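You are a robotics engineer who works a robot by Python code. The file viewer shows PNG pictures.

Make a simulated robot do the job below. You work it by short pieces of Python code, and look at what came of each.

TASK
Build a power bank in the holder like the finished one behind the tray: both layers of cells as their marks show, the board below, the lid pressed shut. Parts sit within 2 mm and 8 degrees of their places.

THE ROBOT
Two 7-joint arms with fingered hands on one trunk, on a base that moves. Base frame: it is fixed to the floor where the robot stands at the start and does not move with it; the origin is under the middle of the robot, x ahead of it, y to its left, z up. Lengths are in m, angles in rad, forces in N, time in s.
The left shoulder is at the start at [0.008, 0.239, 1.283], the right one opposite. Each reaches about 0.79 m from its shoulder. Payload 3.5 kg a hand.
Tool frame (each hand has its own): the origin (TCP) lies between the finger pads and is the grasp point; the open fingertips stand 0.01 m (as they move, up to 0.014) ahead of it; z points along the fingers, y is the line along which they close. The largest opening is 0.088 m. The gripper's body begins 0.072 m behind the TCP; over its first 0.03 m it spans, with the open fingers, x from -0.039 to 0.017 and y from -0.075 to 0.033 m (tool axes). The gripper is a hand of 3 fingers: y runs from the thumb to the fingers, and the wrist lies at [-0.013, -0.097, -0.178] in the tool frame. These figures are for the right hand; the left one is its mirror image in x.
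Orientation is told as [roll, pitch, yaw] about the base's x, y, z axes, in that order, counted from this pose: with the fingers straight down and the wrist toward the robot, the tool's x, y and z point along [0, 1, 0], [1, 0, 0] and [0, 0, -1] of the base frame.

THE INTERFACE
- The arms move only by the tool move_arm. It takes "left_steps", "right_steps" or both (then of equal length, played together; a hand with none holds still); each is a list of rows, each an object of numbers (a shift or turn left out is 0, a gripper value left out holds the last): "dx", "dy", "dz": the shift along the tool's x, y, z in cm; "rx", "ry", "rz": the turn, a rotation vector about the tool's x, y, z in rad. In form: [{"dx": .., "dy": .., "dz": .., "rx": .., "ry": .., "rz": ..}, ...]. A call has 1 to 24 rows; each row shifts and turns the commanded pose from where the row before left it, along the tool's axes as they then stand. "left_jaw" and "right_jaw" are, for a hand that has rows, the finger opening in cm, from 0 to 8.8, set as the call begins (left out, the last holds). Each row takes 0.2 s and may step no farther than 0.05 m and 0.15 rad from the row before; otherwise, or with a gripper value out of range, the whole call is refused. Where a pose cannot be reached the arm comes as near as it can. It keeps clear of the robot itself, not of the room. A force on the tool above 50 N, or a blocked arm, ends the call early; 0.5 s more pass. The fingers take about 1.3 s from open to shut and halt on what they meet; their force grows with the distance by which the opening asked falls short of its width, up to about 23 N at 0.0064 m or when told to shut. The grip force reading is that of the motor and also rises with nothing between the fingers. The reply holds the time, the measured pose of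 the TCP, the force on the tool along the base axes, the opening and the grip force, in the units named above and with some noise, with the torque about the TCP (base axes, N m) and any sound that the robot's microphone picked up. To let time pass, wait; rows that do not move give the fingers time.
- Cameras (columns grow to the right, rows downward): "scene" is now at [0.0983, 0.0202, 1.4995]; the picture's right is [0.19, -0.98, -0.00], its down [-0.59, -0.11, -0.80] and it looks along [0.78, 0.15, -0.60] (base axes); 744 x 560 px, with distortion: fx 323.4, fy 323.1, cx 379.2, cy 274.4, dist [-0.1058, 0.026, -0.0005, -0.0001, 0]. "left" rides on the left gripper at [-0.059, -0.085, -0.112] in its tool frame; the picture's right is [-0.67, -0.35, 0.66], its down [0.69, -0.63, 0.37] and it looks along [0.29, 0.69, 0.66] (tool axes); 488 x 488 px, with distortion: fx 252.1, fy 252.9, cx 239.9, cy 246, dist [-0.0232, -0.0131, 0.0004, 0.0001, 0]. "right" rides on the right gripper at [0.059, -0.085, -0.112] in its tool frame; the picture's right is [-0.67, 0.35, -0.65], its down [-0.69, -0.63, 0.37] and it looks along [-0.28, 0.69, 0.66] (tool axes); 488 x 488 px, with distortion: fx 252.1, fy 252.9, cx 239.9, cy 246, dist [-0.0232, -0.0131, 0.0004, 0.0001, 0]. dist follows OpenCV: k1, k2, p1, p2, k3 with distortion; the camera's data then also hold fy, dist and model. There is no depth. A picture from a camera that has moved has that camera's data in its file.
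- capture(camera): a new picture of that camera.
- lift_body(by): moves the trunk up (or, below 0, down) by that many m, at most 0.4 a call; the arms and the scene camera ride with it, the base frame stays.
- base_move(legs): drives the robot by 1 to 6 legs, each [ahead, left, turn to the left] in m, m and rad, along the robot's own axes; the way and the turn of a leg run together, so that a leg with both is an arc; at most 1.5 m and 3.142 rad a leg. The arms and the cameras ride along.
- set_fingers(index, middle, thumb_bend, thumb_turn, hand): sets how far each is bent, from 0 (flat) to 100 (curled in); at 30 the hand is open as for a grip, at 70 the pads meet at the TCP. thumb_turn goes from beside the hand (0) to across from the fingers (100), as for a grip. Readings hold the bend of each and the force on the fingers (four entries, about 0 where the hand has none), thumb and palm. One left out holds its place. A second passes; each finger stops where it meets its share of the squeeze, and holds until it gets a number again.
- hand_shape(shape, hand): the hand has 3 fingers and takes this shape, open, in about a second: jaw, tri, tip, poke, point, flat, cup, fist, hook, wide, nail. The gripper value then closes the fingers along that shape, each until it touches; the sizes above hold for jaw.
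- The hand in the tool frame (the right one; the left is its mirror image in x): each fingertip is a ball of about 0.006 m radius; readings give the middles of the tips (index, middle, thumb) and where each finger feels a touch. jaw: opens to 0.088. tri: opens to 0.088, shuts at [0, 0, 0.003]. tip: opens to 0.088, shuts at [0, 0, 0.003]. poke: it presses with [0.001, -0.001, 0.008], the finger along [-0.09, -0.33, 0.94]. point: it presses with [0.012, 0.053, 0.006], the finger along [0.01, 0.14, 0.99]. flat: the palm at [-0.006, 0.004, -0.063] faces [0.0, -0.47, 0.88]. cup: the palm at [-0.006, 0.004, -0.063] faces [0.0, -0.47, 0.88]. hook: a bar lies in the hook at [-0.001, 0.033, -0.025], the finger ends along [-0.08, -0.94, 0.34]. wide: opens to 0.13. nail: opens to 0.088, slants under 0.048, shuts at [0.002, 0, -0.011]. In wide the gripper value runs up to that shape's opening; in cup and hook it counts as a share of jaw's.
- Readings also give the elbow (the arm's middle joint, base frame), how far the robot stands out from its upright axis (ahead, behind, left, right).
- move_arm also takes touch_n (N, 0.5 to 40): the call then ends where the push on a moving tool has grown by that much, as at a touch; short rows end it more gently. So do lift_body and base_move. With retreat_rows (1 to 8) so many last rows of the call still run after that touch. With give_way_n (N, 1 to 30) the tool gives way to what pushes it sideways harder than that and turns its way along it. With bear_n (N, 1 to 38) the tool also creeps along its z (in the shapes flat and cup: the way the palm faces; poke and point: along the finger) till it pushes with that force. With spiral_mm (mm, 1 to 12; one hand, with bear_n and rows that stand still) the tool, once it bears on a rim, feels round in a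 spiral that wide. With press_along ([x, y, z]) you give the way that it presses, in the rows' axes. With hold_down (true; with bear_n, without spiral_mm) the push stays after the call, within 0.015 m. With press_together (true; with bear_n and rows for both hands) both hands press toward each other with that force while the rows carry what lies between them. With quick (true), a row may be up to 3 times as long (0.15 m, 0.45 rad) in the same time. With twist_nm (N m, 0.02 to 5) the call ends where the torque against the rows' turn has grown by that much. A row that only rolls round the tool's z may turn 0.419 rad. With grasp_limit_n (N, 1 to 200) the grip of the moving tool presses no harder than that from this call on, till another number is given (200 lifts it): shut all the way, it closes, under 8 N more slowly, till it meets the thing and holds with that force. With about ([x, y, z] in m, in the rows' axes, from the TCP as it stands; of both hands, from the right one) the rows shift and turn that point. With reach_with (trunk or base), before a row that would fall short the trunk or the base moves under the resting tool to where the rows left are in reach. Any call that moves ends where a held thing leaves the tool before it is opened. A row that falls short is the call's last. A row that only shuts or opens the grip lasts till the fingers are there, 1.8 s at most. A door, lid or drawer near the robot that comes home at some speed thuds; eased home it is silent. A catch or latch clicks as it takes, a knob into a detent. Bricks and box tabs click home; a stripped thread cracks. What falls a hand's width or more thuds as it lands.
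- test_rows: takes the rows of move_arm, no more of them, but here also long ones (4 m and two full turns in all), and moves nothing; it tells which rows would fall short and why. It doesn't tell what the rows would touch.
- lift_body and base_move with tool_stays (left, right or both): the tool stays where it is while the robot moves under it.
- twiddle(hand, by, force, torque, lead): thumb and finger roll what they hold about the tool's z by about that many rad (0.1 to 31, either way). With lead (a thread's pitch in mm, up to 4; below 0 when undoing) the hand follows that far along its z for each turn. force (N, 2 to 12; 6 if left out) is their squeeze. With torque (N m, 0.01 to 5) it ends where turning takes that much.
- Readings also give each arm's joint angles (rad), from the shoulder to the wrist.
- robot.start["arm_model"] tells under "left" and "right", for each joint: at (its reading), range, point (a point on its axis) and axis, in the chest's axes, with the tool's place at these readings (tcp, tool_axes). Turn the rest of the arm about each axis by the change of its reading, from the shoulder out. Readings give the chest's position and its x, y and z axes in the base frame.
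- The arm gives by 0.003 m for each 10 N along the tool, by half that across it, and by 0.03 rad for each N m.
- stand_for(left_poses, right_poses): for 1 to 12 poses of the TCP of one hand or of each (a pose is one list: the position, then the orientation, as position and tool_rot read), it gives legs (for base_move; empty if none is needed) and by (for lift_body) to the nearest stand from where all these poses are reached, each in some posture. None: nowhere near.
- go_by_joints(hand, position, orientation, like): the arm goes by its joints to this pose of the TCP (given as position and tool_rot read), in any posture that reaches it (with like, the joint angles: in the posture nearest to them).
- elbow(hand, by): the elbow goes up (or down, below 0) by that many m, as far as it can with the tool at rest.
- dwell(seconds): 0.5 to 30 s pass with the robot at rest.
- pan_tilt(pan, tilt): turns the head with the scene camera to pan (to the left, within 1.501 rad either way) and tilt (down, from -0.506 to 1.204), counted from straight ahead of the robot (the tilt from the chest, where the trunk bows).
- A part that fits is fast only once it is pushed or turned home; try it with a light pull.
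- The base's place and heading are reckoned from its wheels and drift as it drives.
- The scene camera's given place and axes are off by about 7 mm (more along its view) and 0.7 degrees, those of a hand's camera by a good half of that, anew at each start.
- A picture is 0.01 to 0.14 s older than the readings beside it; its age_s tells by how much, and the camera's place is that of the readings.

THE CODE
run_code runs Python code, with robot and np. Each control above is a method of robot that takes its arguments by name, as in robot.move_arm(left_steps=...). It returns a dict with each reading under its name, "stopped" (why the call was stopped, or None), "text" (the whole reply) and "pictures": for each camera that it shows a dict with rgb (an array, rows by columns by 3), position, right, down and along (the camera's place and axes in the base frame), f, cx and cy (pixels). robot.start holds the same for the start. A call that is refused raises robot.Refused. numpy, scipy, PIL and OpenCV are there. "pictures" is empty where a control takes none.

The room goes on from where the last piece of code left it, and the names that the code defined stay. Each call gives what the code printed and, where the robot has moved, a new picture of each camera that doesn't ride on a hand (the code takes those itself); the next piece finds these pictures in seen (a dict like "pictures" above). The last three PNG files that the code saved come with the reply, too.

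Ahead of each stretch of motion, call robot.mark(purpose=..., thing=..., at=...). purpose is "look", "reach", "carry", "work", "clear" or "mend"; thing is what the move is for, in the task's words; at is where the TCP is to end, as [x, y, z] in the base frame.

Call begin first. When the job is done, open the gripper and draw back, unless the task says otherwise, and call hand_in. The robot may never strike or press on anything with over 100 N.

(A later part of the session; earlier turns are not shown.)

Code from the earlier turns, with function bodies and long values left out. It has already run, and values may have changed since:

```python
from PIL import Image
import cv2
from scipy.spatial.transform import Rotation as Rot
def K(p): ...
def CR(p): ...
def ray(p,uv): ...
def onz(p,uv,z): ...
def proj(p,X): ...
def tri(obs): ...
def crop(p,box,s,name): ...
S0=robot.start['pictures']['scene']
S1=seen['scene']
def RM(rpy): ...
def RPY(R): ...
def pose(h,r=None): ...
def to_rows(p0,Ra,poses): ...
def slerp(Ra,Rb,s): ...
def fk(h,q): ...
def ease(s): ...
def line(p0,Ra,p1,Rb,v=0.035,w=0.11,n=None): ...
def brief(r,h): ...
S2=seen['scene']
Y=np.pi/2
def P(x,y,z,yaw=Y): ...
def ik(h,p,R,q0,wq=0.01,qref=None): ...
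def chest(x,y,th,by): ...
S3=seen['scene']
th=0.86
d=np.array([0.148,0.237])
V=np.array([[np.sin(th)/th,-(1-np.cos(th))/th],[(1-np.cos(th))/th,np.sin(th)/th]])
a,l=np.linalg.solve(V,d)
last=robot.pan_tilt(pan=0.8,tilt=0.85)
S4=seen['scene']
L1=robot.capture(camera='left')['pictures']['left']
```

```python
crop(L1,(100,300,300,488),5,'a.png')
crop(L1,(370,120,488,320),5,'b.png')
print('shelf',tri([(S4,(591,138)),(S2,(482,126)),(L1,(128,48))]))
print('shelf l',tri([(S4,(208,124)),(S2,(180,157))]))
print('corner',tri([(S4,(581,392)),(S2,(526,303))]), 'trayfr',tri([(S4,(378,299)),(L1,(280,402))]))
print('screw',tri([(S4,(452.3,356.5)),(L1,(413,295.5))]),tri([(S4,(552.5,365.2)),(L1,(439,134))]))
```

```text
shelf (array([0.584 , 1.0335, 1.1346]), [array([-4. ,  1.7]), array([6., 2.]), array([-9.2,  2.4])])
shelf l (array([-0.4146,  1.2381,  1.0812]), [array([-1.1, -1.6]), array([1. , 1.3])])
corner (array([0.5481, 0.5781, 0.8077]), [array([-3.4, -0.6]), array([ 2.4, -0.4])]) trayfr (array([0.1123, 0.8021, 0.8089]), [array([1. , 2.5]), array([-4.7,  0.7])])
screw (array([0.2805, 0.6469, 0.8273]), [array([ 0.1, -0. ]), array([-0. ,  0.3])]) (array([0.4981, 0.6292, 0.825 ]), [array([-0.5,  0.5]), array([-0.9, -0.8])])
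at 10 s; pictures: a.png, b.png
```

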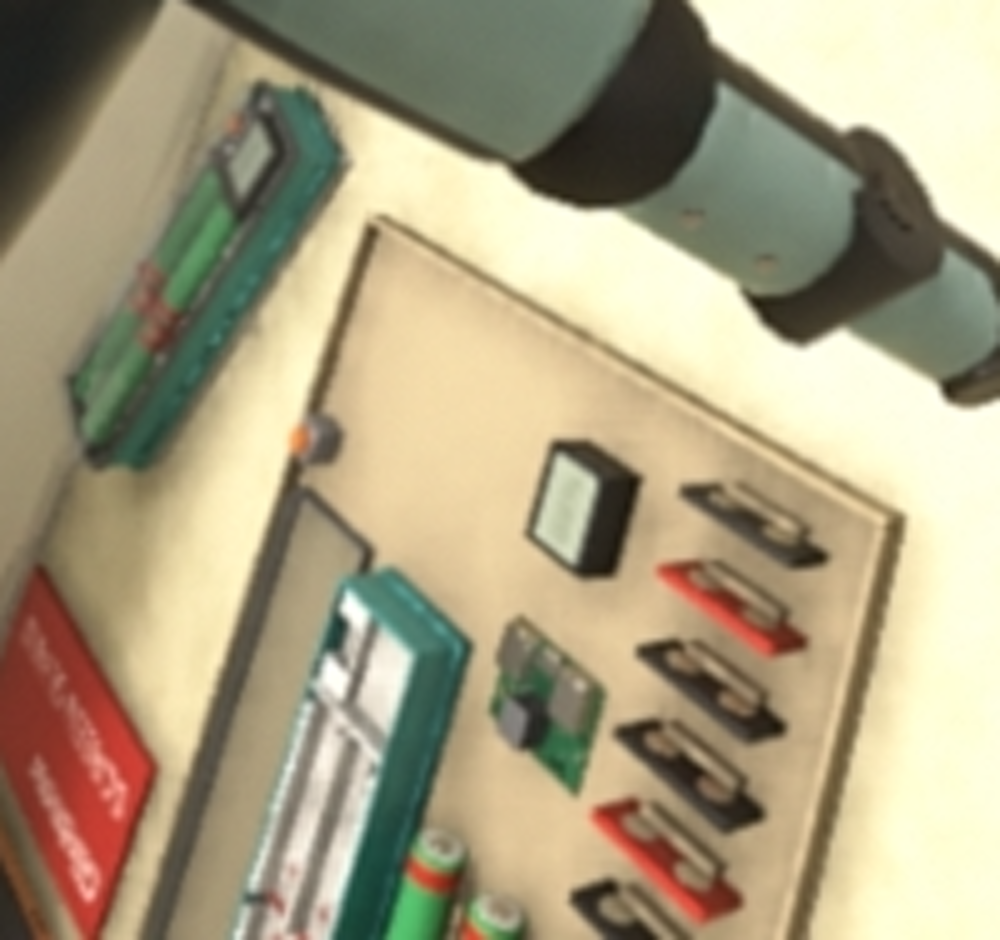

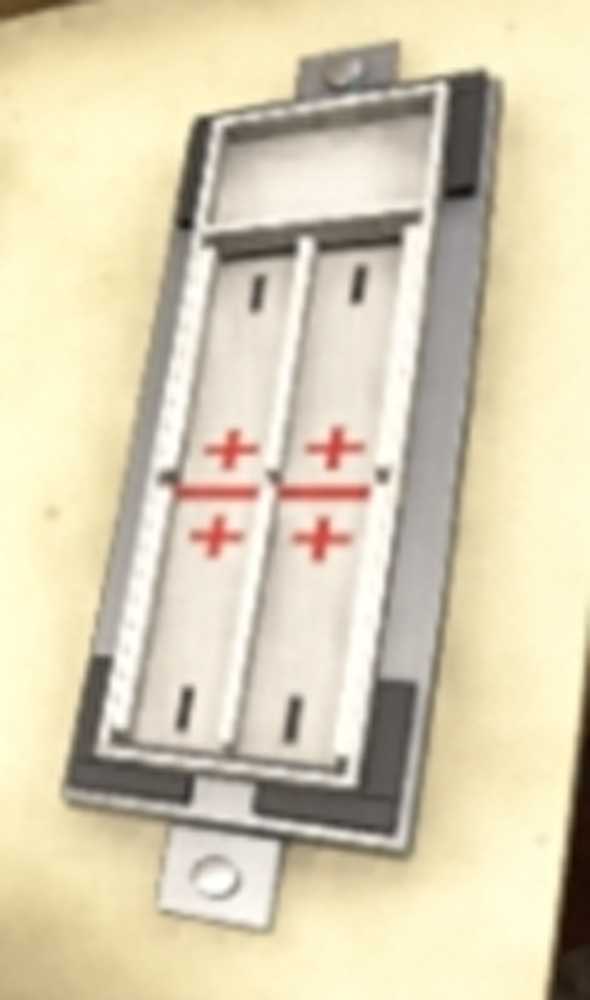

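```python
def LP(x,y,s=5,o=(100,300)): return (o[0]+(x+0.5)/s-0.5,o[1]+(y+0.5)/s-0.5)
for n,uv in dict(btn=LP(300,438),disp=LP(560,505),board=LP(550,700),fin_r=LP(290,110),fin_l=LP(95,440),frame_r=LP(365,578),lid_r=LP(335,525)).items():
    print(n,onz(L1,uv,0.835))
def chestnow(r=None,by=0):
    r=r or last
    return np.array(r['chest position'])+[0,0,by],np.array(r['chest axes']).T
qL=np.array(last['left_joint angles'])
def tilt(yaw,pitch=0,roll=0): # lean about the tool's x (fingers forward >0) and y
    return RM([0,0,yaw])@Rot.from_rotvec([-pitch,0,0]).as_matrix()@Rot.from_rotvec([0,roll,0]).as_matrix()
c,C=chestnow(); a,B,_=fk('left',qL); print(c+C@a,last['left_position'])
T=dict(cbl=P(-0.17,0.95,0.82),cfl=P(-0.17,0.84,0.82),hl=P(0.33,0.645,0.83),hr=P(0.47,0.635,0.83),hup=P(0.40,0.64,0.92),lid=P(-0.09,1.07,0.82),btn=P(0.03,1.07,0.82),cflip=P(-0.17,0.86,0.82,-Y),hflip=P(0.42,0.64,0.83,-Y),s0=P(0.05,0.84,0.82,0),hs=P(0.45,0.635,0.83,0))
for by in(0,-0.08,-0.15):
    c,C=chestnow(by=by);print(by)
    for k,v in T.items():
        q,e,ea,pts=ik('left',C.T@(np.array(v[:3])-c),C.T@RM(v[3:]),qL)
        print('  ',k,q.round(2),round(e,3),round(ea,2),'elbow',(c+C@pts[3]).round(2))
```

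```text
btn [0.0457 1.0431 0.835 ]
disp [0.0788 0.898  0.835 ]
board [0.0307 0.8818 0.835 ]
fin_r [0.1556 1.1264 0.835 ]
fin_l [-0.0136  1.2012  0.835 ]
frame_r [0.022  0.9809 0.835 ]
lid_r [0.0292 1.006  0.835 ]
[0.2283 0.6909 1.0413] [0.2267, 0.6922, 1.0406]
0
   cbl [-0.11  1.06 -0.07  0.98  1.15 -0.59  0.51] 0.0 0.0 elbow [-0.2   0.6   1.13]
   cfl [-0.55  0.98  0.13  1.51  0.76 -0.66  0.96] 0.0 0.0 elbow [-0.27  0.51  1.14]
   hl [ 0.36  0.3  -0.78  1.65  0.49 -2.07  2.26] 0.0 0.0 elbow [0.03 0.55 1.01]
   hr [ 0.78 -0.01 -0.86  0.97  0.51 -1.84  2.28] 0.0 0.0 elbow [0.18 0.54 1.07]
   hup [ 0.54  0.1  -0.64  1.62  0.63 -2.38  2.29] 0.0 0.0 elbow [0.11 0.54 1.03]
   lid [ 0.61  0.93 -0.63  0.19  1.61 -0.44  0.02] 0.026 0.07 elbow [-0.05  0.69  1.14]
   btn [ 0.76  0.8  -0.76  0.19  1.28 -0.47  0.46] 0.02 0.05 elbow [0.01 0.69 1.14]
   cflip [ 0.52  0.99 -0.48  0.19  2.   -2.06 -2.61] 0.015 0.08 elbow [-0.08  0.69  1.14]
   hflip [ 1.09  0.06 -0.74  0.2   1.98 -1.81 -1.67] 0.004 0.02 elbow [0.22 0.59 1.15]
   s0 [ 0.08  0.62  0.34  1.21  1.68 -1.6  -0.9 ] 0.0 0.0 elbow [-0.12  0.58  1.04]
   hs [ 0.61  0.37 -0.78  1.31  0.99 -1.    0.17] 0.0 0.0 elbow [0.07 0.61 1.05]
-0.08
   cbl [-0.25  1.06  0.26  1.25  1.14 -0.91  0.61] 0.0 0.0 elbow [-0.23  0.58  1.06]
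   cfl [-0.66  0.95  0.41  1.73  0.96 -0.93  0.89] 0.0 0.0 elbow [-0.28  0.48  1.07]
   hl [ 0.35  0.22 -0.61  1.87  0.62 -2.41  2.24] 0.0 0.0 elbow [0.04 0.54 0.92]
   hr [ 0.77  0.02 -0.73  1.25  0.64 -2.19  2.32] 0.0 0.0 elbow [0.17 0.55 0.99]
   hup [ 0.55 -0.09 -0.42  1.75  0.6  -2.66  2.18] 0.0 0.0 elbow [0.14 0.51 0.95]
   lid [ 0.68  1.   -0.22  0.22  1.31 -0.73  0.07] 0.001 0.0 elbow [-0.06  0.71  1.1 ]
   btn [ 0.7   0.92 -0.39  0.51  1.04 -0.84  0.64] 0.0 0.0 elbow [-0.03  0.7   1.08]
   cflip [ 0.5   1.01  0.23  0.36  1.75 -2.64 -2.2 ] 0.0 0.0 elbow [-0.1   0.69  1.08]
   hflip [ 0.92  0.07 -0.17  0.77  1.79 -2.41 -1.05] 0.0 0.0 elbow [0.19 0.59 1.03]
   s0 [ 0.04  0.71  0.38  1.45  1.8  -1.76 -0.62] 0.0 0.0 elbow [-0.14  0.58  0.98]
   hs [ 0.65  0.42 -0.69  1.54  1.08 -1.28  0.34] 0.0 0.0 elbow [0.07 0.63 0.98]
-0.15
   cbl [-0.26  1.02  0.52  1.4   1.19 -1.22  0.64] 0.0 0.0 elbow [-0.23  0.57  0.99]
   cfl [-0.52  0.74  0.74  1.88  1.14 -1.41  0.75] 0.0 0.0 elbow [-0.25  0.47  0.95]
   hl [ 0.35  0.01 -0.43  1.99  0.6  -2.66  2.11] 0.0 0.0 elbow [0.08 0.5  0.85]
   hr [ 0.78 -0.05 -0.56  1.39  0.7  -2.47  2.32] 0.0 0.0 elbow [0.18 0.54 0.92]
   hup [ 0.64 -0.29 -0.23  1.81  0.47 -2.81  2.02] 0.0 0.0 elbow [0.19 0.47 0.9 ]
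   lid [ 0.47  1.14 -0.11  0.7   1.24 -1.    0.46] 0.0 0.0 elbow [-0.12  0.69  1.03]
   btn [ 0.63  1.04 -0.28  0.81  1.06 -1.1   0.81] 0.0 0.0 elbow [-0.07  0.7   1.02]
   cflip [ 0.33  1.28 -0.24  0.73  2.67 -2.81 -1.78] 0.0 0.0 elbow [-0.16  0.67  1.05]
   hflip [ 0.95  0.16 -0.27  0.98  2.18 -2.65 -0.66] 0.0 0.0 elbow [0.18 0.61 0.97]
   s0 [ 0.1   0.69  0.53  1.59  1.91 -2.08 -0.34] 0.0 0.0 elbow [-0.13  0.59  0.91]
   hs [ 0.71  0.44 -0.61  1.68  1.2  -1.51  0.48] 0.0 0.0 elbow [0.08 0.64 0.93]
at 10 s; pictures: none, as the robot has not moved
```

```python
rr=robot.capture(camera='left');Lx=rr['pictures']['left']
p,R=pose('left')
CT=R.T@(Lx['position']-p); CRT=R.T@CR(Lx); print(CT,CRT.T)
def camat(p,R,base=Lx):
    Q=R@CRT; d=dict(base); d.update(position=p+R@CT,right=Q[:,0],down=Q[:,1],along=Q[:,2]); return d
ref=np.array([[0.155,1.135,0.84],[-0.02,1.2,0.84],[0.045,1.05,0.83],[0.0,0.99,0.84],[-0.15,1.0,0.84]])
c,C=chestnow(by=-0.1)
for pp,yaw,pi in [((-0.02,1.08,0.92),Y,0.2),((-0.04,1.08,0.92),Y+0.3,0.2),((-0.02,1.10,0.93),Y+0.35,0.35),((-0.05,1.10,0.94),Y+0.5,0.5),((0.0,1.10,0.93),Y+0.5,0.4)]:
    Rr=tilt(yaw,pi);pp=np.array(pp);cam=camat(pp,Rr)
    q,e,ea,pts=ik('left',C.T@(pp-c),C.T@Rr,qL)
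    print(pp,yaw,pi,'z',Rr[:,2],'cam',cam['position'],'\n',proj(cam,ref).round().tolist(),q.round(2),round(e,3),'wrist',c+C@pts[5])
```

```text
[-0.0578 -0.0855 -0.1118] [[-0.6691 -0.3501  0.6556]
 [ 0.6865 -0.629   0.3648]
 [ 0.2847  0.6941  0.6613]]
[-0.02  1.08  0.92] 1.5707963267948966 0.2 z [ 0.      0.1987 -0.9801] cam [0.0378 0.974  1.0126] 
 [[459.0, 135.0], [272.0, 246.0], [432.0, 314.0], [439.0, 459.0], [228.0, 535.0]] [ 0.4   1.19 -0.17  1.06  0.98 -0.98  0.9 ] 0.0 wrist [-0.0327  0.9496  1.0749]
[-0.04  1.08  0.92] 1.8707963267948966 0.2 z [-0.0587  0.1898 -0.9801] cam [0.0465 0.9958 1.0126] 
 [[568.0, 129.0], [312.0, 216.0], [477.0, 338.0], [434.0, 485.0], [221.0, 474.0]] [ 0.46  1.19 -0.25  1.05  0.84 -1.19  1.33] 0.0 wrist [-0.0137  0.9517  1.0749]
[-0.02  1.1   0.93] 1.9207963267948966 0.35 z [-0.1176  0.3221 -0.9394] cam [0.0749 1.0084 1.0057] 
 [[592.0, 188.0], [322.0, 255.0], [476.0, 420.0], [396.0, 564.0], [203.0, 515.0]] [ 0.54  1.15 -0.37  1.03  0.63 -1.17  1.52] 0.0 wrist [0.0201 0.9528 1.0637]
[-0.05  1.1   0.94] 2.0707963267948966 0.5 z [-0.2298  0.4207 -0.8776] cam [0.0624 1.0148 0.9972] 
 [[-1656.0, 435.0], [386.0, 258.0], [529.0, 450.0], [357.0, 475.0], [224.0, 515.0]] [ 0.52  1.17 -0.42  1.07  0.47 -1.28  1.81] 0.0 wrist [0.0204 0.9444 1.0495]
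[0.   1.1  0.93] 2.0707963267948966 0.4 z [-0.1867  0.3417 -0.9211] cam [0.1093 1.0204 0.9997] 
 [[597.0, 232.0], [323.0, 261.0], [425.0, 450.0], [327.0, 570.0], [186.0, 481.0]] [ 0.66  1.08 -0.46  0.97  0.55 -1.34  1.75] 0.0 wrist [0.0648 0.9547 1.056 ]
at 10 s; pictures: none, as the robot has not moved
```

```python
print([onz(S4,(400,131),z) for z in(1.06,1.1,1.14)])
robot.mark(purpose="look", thing="finished power bank", at=[0.0,1.11,0.93])
last=robot.lift_body(by=-0.1); brief(last,'left'); print(last['chest position'],last['chest axes'],last['stands out'],last['right_position'])
p,R=pose('left')
last=robot.move_arm(left_steps=to_rows(p,R,line(p,R,np.array([0.0,1.105,0.93]),tilt(Y,0.15),v=0.045)))
brief(last,'left')
LA=robot.capture(camera='left')['pictures']['left']
crop(LA,(0,0,488,488),2,'a.png')
```

```text
[array([0.1574, 1.2031, 1.06  ]), array([0.1565, 1.1198, 1.1   ]), array([0.1557, 1.0366, 1.14  ])]
t 11.8 stop: None left [0.2265, 0.6919, 0.9414] [-0.001, -0.001, 0.82] F [0.7, 0.2, -0.2] M [-0.01, 0.0, -0.01] w 0.0879 g 0.0 elb [-0.1265, 0.6991, 1.093]
[0.1509, 0.245, 1.1784] [[0.6789, 0.7262, -0.1083], [-0.7306, 0.6828, -0.0011], [0.0732, 0.0799, 0.9941]] [0.479, 0.242, 0.583, 0.35] [0.5444, 0.4395, 0.9301]
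t 15.7 stop: None left [0.0029, 1.1052, 0.931] [0.002, -0.153, 1.566] F [0.7, 0.5, -0.7] M [0.0, 0.02, -0.01] w 0.0879 g 0.1 elb [-0.1112, 0.7098, 1.1106]
at 16 s; pictures: scene, a.png
```

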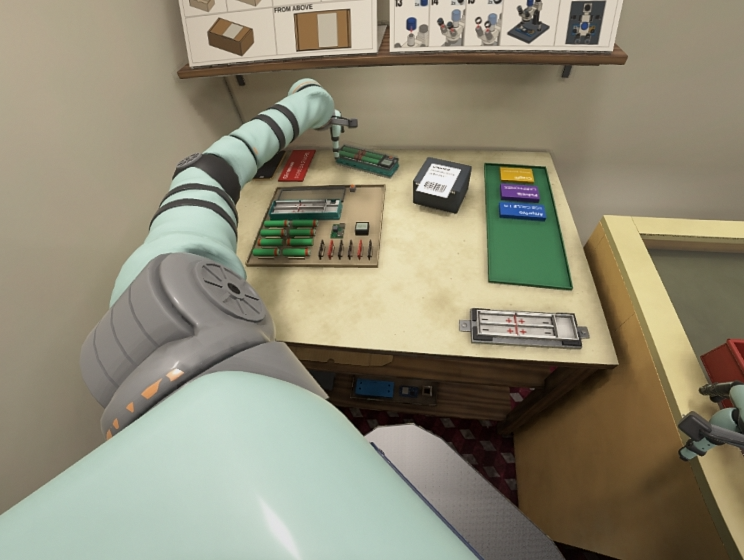

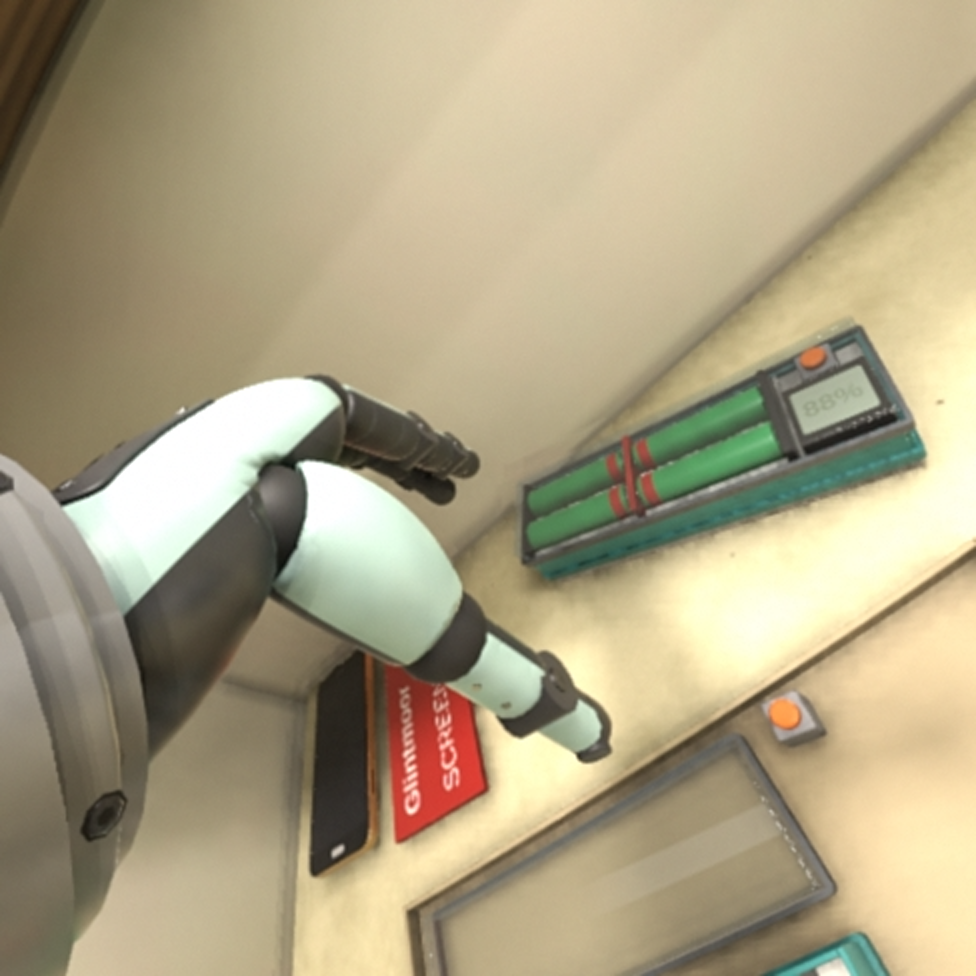

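```python
def snap(cam='left',n=4):
    global lastcap
    ps=[];rs=[]
    for i in range(n):
        r=robot.capture(camera=cam);ps.append(r['pictures'][cam]);rs.append(r)
    d=dict(ps[-1]); d['rgb']=np.mean([p['rgb'].astype(float) for p in ps],0).round().astype(np.uint8)
    for k in('position','right','down','along'): d[k]=np.mean([p[k] for p in ps],0)
    if 'left_position' in rs[0]:
        d['tp']=np.mean([r['left_position'] for r in rs],0); d['tR']=Rot.from_matrix([RM(r['left_tool_rot']) for r in rs]).mean().as_matrix()
        d['tps']=np.std([r['left_position'] for r in rs],0)
    lastcap=rs[-1]
    return d
def virt(p,target,half,name=None,size=(1000,700),up=(0,0,1),gamma=1.0):
    o=np.array(p['position']);z=np.array(target)-o;dist=np.linalg.norm(z);z/=dist
    x=np.cross(z,up);x/=np.linalg.norm(x);y=np.cross(z,x);f=size[0]/2*dist/half
    v=dict(position=o,right=x,down=y,along=z,f=f,fy=f,cx=size[0]/2,cy=size[1]/2,dist=np.zeros(5))
    Rr=CR(v).T@CR(p)
    m1,m2=cv2.initUndistortRectifyMap(K(p),np.array(p['dist'],float),Rr,K(v),size,cv2.CV_32FC1)
    im=cv2.remap(p['rgb'],m1,m2,cv2.INTER_LANCZOS4)
    if gamma!=1: im=(255*(im/255.)**gamma).astype(np.uint8)
    v['rgb']=im
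    if name: Image.fromarray(im).save(name)
    return v
LA=snap(n=6); S5=snap('scene',6); print(LA.get('tp'),LA.get('tps'))
va=virt(LA,onz(LA,(365,230),0.84),0.11,'a.png',size=(1200,700),gamma=0.8)
vb=virt(LA,onz(LA,(340,430),0.82),0.12,'b.png',size=(1200,700))
crop(S5,(240,135,410,275),6,'c.png')
```

```text
None None
at 16 s; pictures: a.png, b.png, c.png
```

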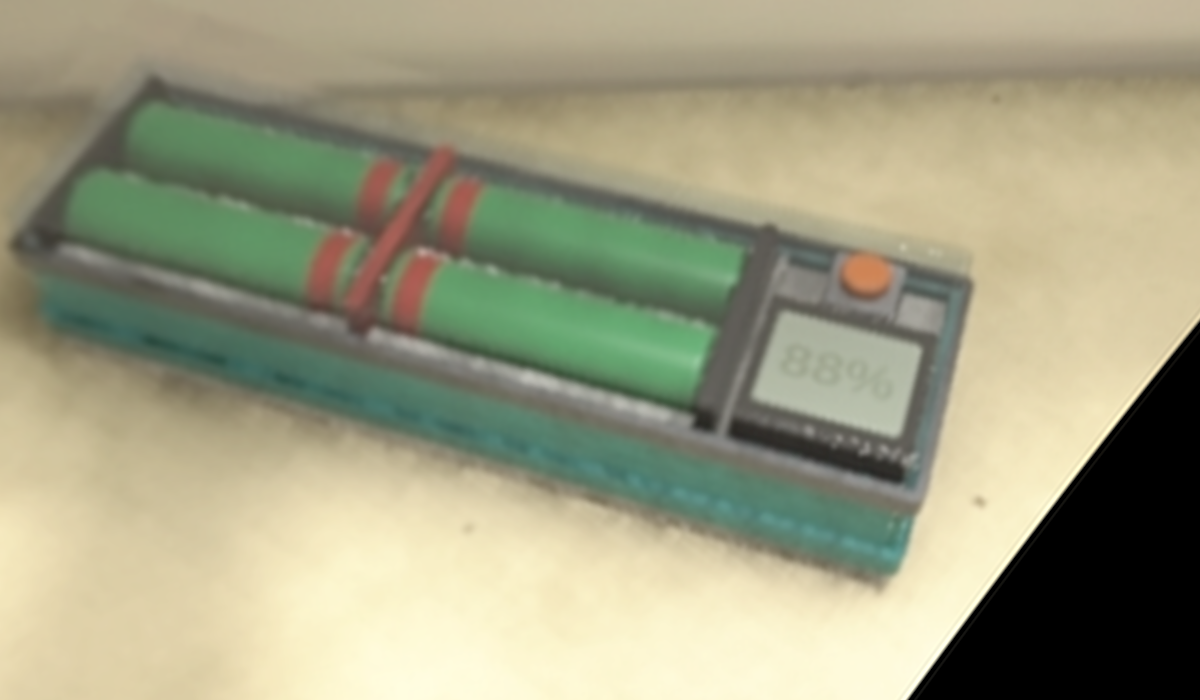

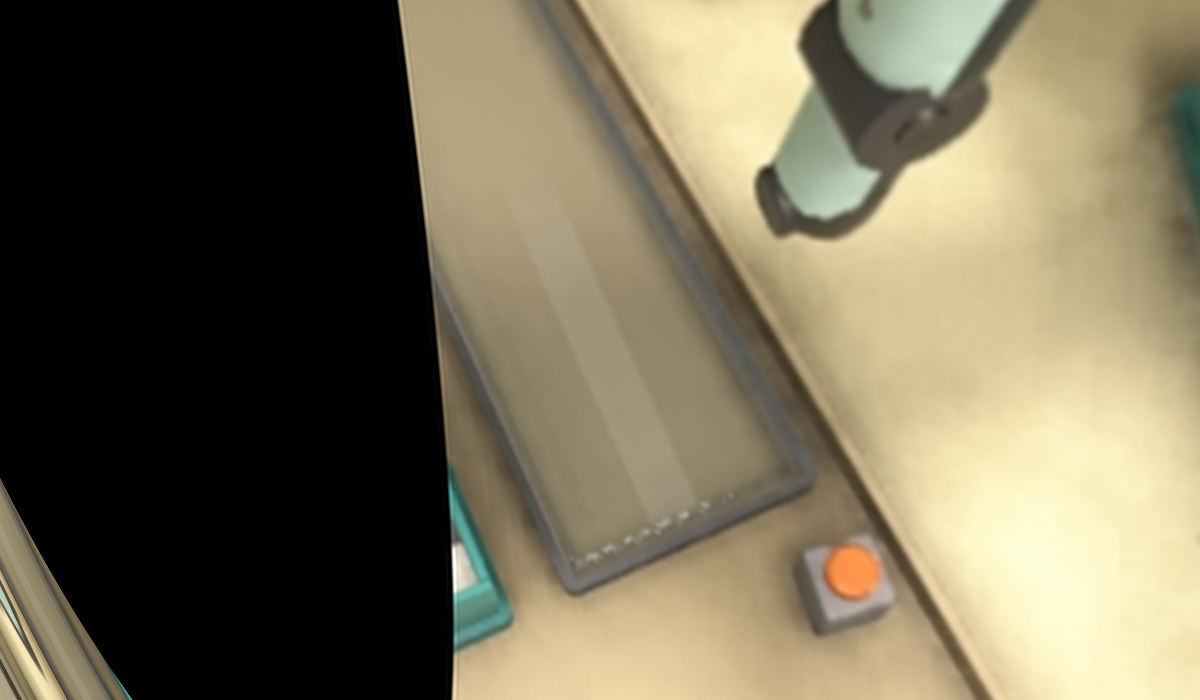

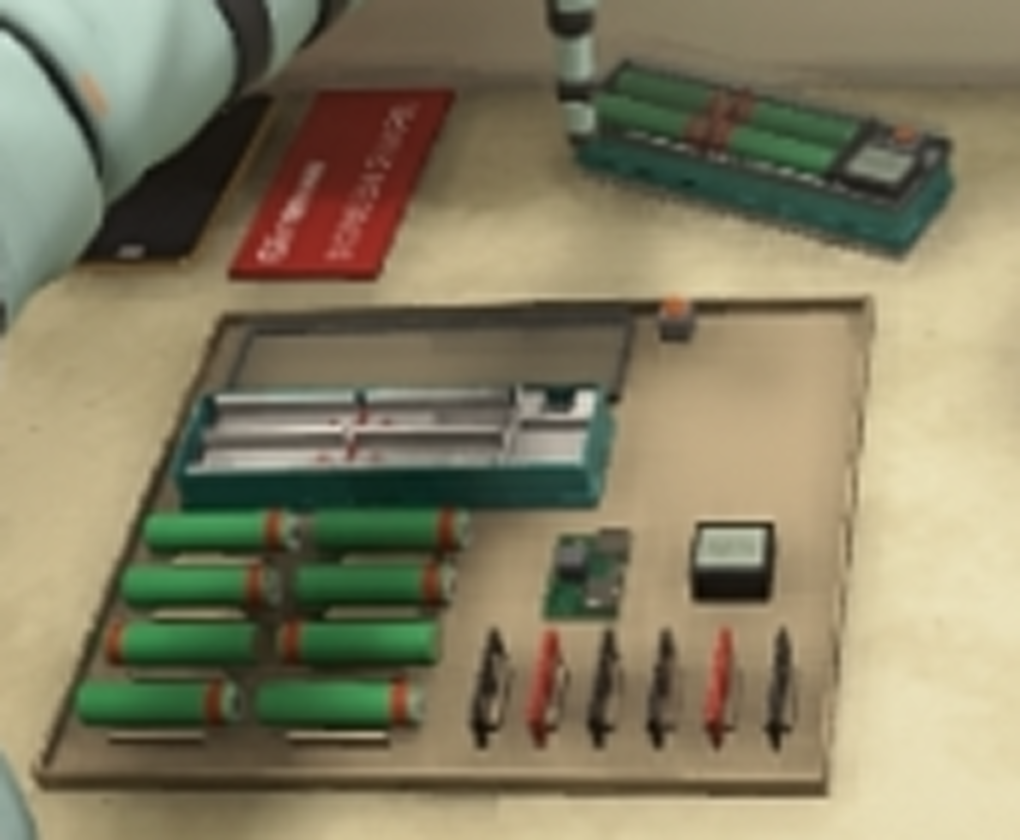

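```python
print(lastcap.keys()); print(lastcap['text'])
def cp(x,y,o,s): return (o[0]+(x+0.5)/s-0.5,o[1]+(y+0.5)/s-0.5)
s5=lambda x,y:cp(x,y,(240,135),6); l1=lambda x,y:cp(x,y,(100,300),5)
print('btn',tri([(S5,s5(676,305)),(L1,l1(299,439)),(vb,(853,571))]))
print('disp',tri([(S5,s5(733,546)),(L1,l1(562,507))]))
print('tray br',tri([(S5,s5(870,297)),(L1,l1(376,214))]))
print('tray fr',tri([(S5,s5(828,778)),(L1,l1(900,512))]))
print('strip6 back',tri([(S5,s5(782,630)),(L1,l1(682,492))]))
print('strip5 back',tri([(S5,s5(726,630)),(L1,l1(660,571))]))
print('strip2 back',tri([(S5,s5(551,630)),(L1,l1(595,812))]))
for a,b in [((494,630),(481,715)),((551,630),(540,715)),((609,630),(599,715)),((667,630),(659,715)),((726,630),(719,715)),((782,630),(777,715))]:
    print(onz(S5,s5(*a),0.84),onz(S5,s5(*b),0.84))
```

```text
dict_keys(['stopped', 'text', 'taken', 'pictures'])
taken
btn (array([0.0305, 1.0719, 0.8191]), [array([1.1, 1.5]), array([-2.3,  2.2]), array([13.2,  5.5])])
disp (array([0.0631, 0.934 , 0.8015]), [array([0.3, 1.3]), array([-1.9, -0.2])])
tray br (array([0.1045, 1.2036, 0.7208]), [array([-0.3,  0.8]), array([-0.7, -0.7])])
tray fr (array([0.1143, 0.7934, 0.8204]), [array([1.8, 1.9]), array([-3.6,  2.2])])
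strip6 back (array([0.0889, 0.878 , 0.8089]), [array([0.7, 1.6]), array([-2.6,  0.4])])
strip5 back (array([0.0667, 0.8767, 0.8115]), [array([0.6, 1.5]), array([-2.4,  0.2])])
strip2 back (array([-0.0065,  0.8848,  0.805 ]), [array([0.4, 1.5]), array([-2.5, -0. ])])
[-0.0193  0.8579  0.84  ] [-0.0176  0.8152  0.84  ]
[0.0031 0.8571 0.84  ] [0.0048 0.8147 0.84  ]
[0.0257 0.8564 0.84  ] [0.0269 0.8141 0.84  ]
[0.048  0.8557 0.84  ] [0.0492 0.8136 0.84  ]
[0.0706 0.8551 0.84  ] [0.0713 0.8131 0.84  ]
[0.0918 0.8545 0.84  ] [0.0926 0.8126 0.84  ]
at 16 s; pictures: none, as the robot has not moved
```

```python
def rd(r,h='left'): return np.array(r[h+'_position']),RM(r[h+'_tool_rot'])
VIEWS={}
def look(name,n=4,cam='left'):
    d=snap(cam,n)
    if cam=='left':
        Q=Rot.from_matrix(CR(d)@CRT.T).as_matrix(); d['tR']=Q; d['tp']=d['position']-Q@CT
    VIEWS[name]=d; return d
VIEWS.update(LA=LA,L1=L1,S5=S5,S4=S4)
robot.mark(purpose="reach", thing="first black contact strip", at=[-0.015,0.85,0.83])
p,R=pose('left')
last=robot.move_arm(left_steps=to_rows(p,R,line(p,R,np.array([-0.012,0.965,0.915]),tilt(0.85,0.07))),left_jaw=1.2)
brief(last,'left'); B1=look('B1')
p,R=pose('left')
last=robot.move_arm(left_steps=to_rows(p,R,line(p,R,np.array([-0.016,0.85,0.885]),tilt(0,0))))
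brief(last,'left'); B2=look('B2'); print(last['left_fingertips'])
crop(B1,(0,0,488,488),2,'a.png');crop(B2,(0,0,488,488),2,'b.png')
```

```text
t 18.1 stop: None left [-0.0131, 0.9614, 0.9156] [0.0, -0.065, 0.857] F [0.3, -0.7, -0.2] M [-0.02, 0.02, 0.04] w 0.0103 g 0.0 elb [-0.2204, 0.6396, 1.157]
t 20.5 stop: None left [-0.0156, 0.8502, 0.8845] [-0.001, -0.007, 0.0] F [-0.1, -0.2, 0.4] M [-0.02, 0.03, -0.03] w 0.0103 g 0.2 elb [-0.2384, 0.6067, 1.1091]
[[-0.0044, 0.0127, 0.0043], [0.0089, 0.0119, 0.0029], [0.0004, -0.0129, 0.0031]]
at 20 s; pictures: scene, a.png, b.png
```

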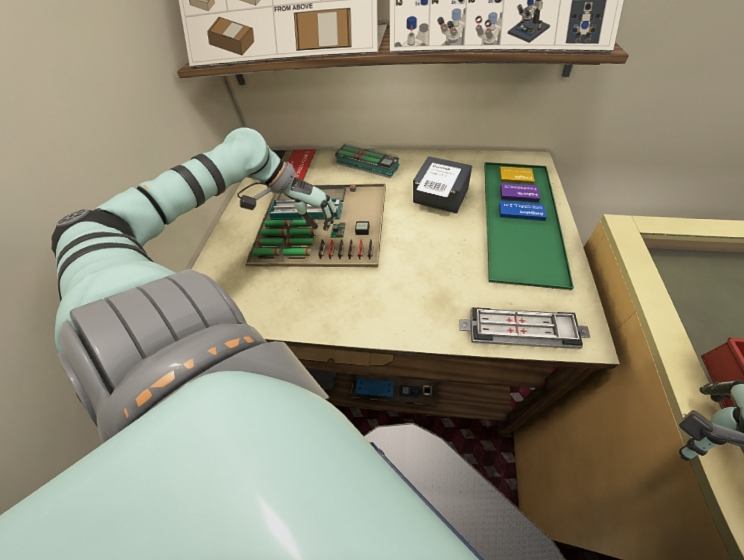

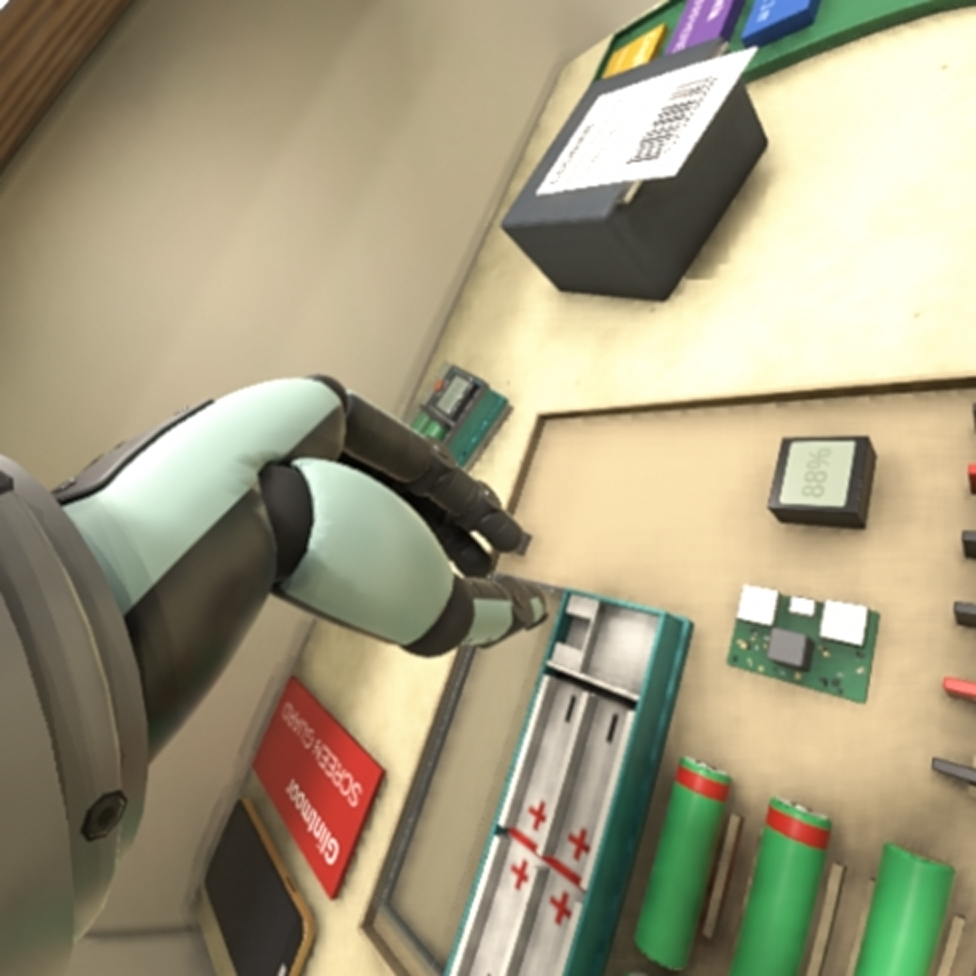

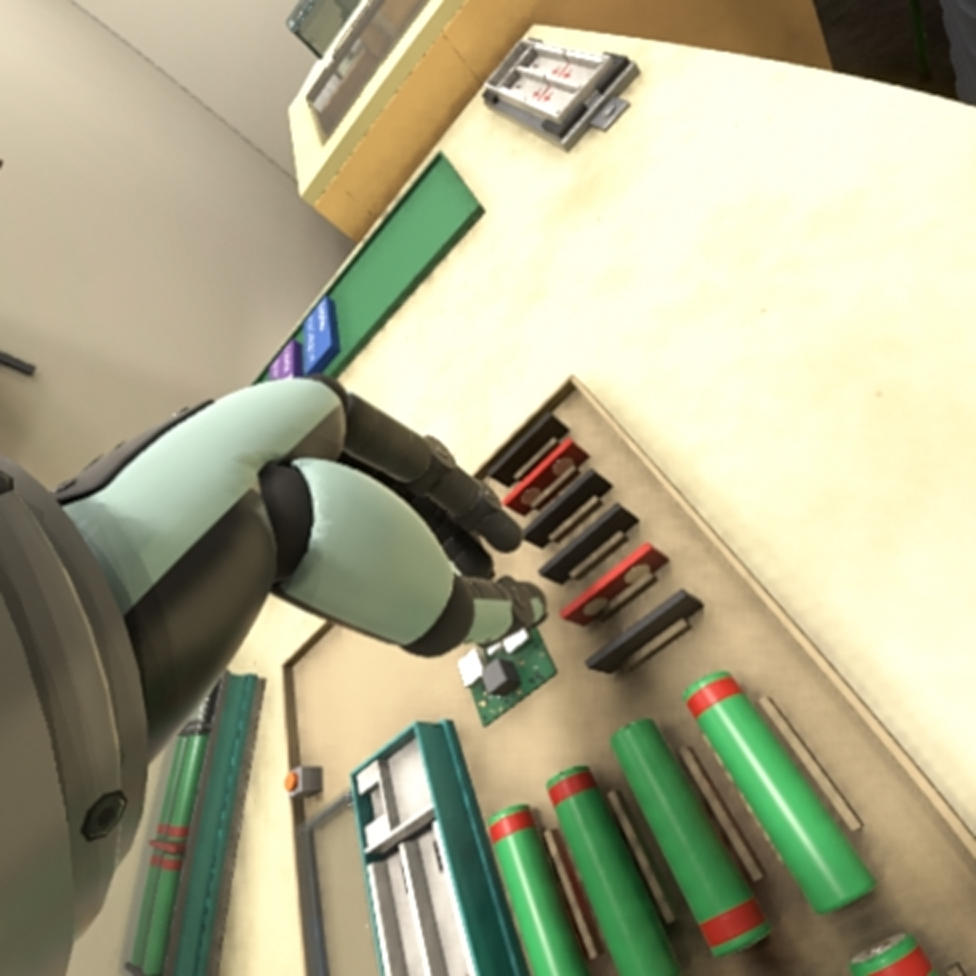

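```python
crop(B2,(235,190,365,345),7,'a.png')
crop(B1,(215,280,375,488),5,'b.png')
crop(B2,(130,340,270,488),7,'c.png')
```

```text
at 20 s; pictures: a.png, b.png, c.png
```

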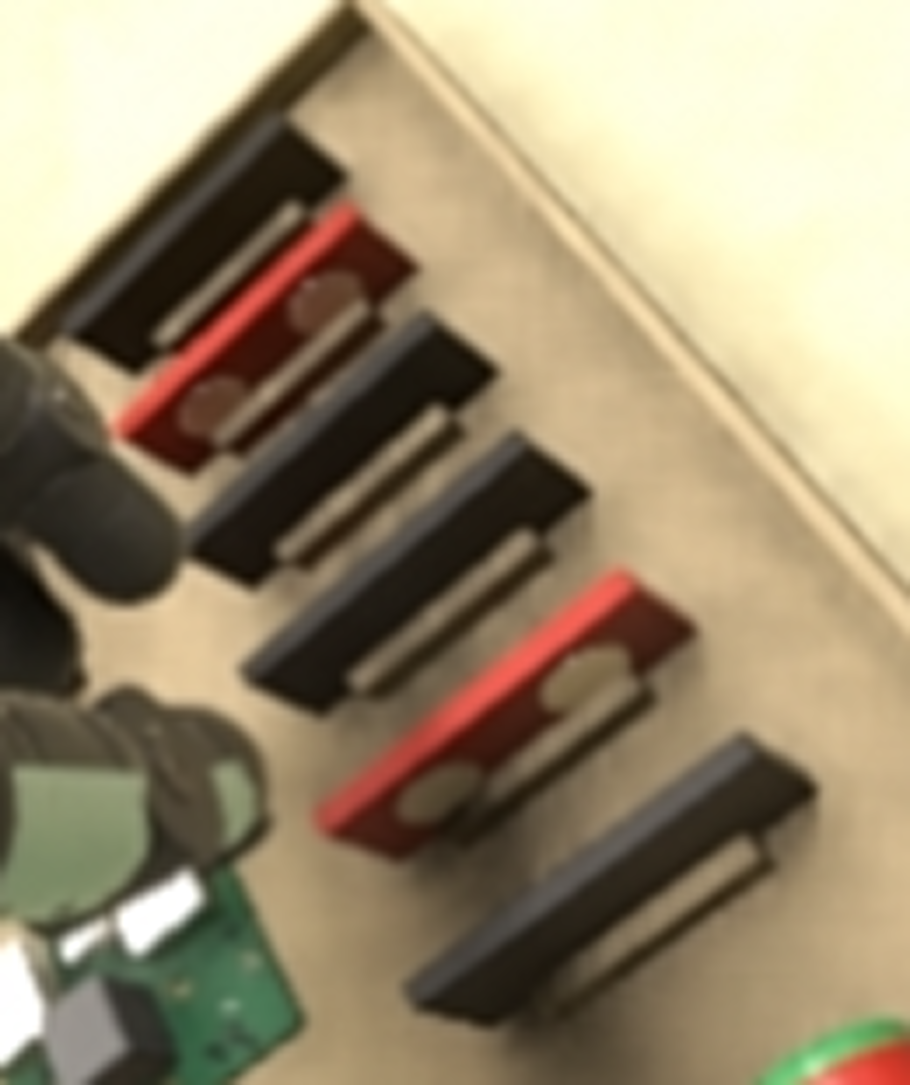

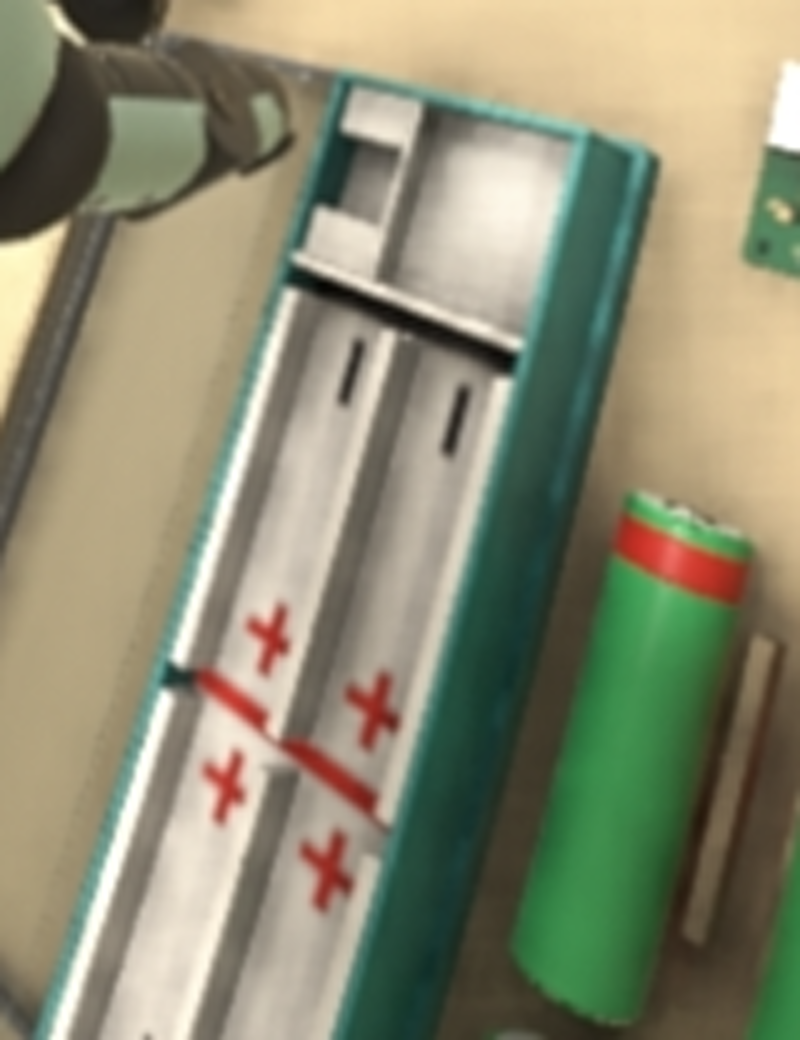

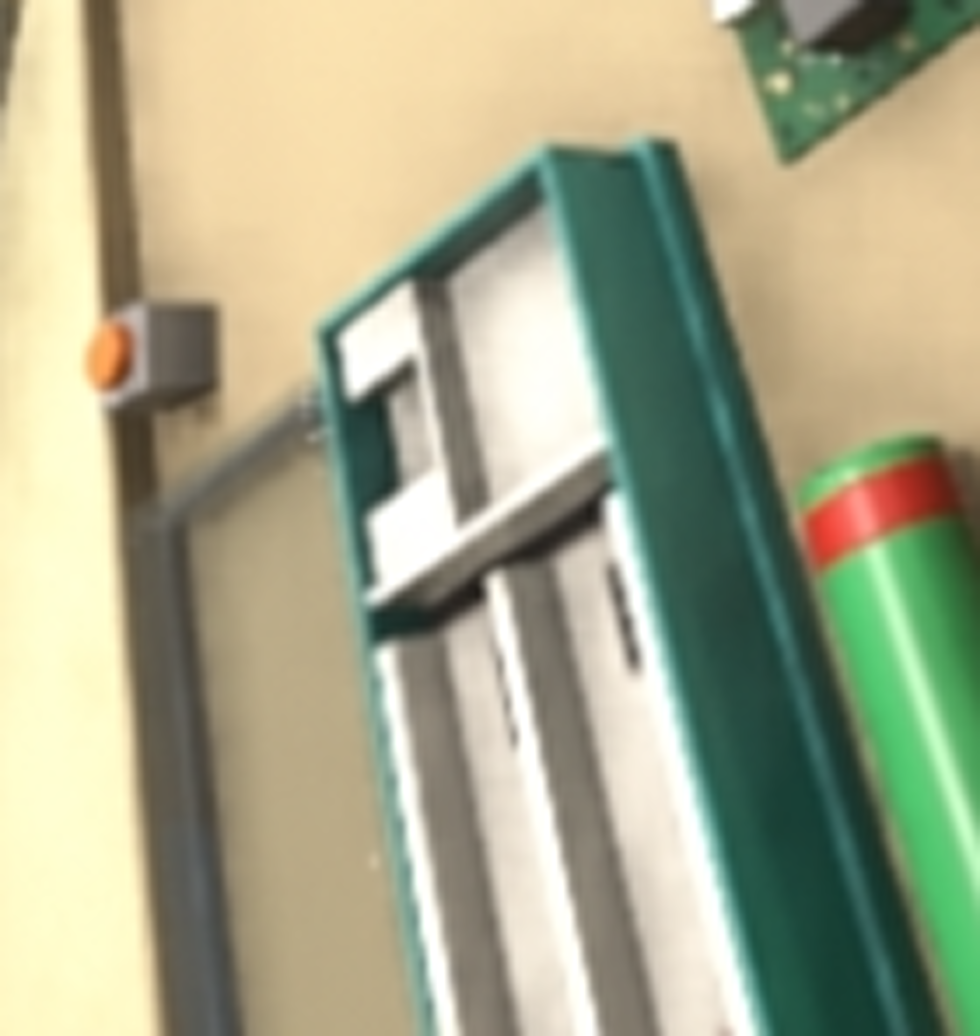

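```python
crop(B1,(355,205,488,405),6,'a.png')
crop(B2,(215,5,335,115),8,'b.png')
crop(LA,(185,315,445,488),4,'c.png')
```

```text
at 20 s; pictures: a.png, b.png, c.png
```

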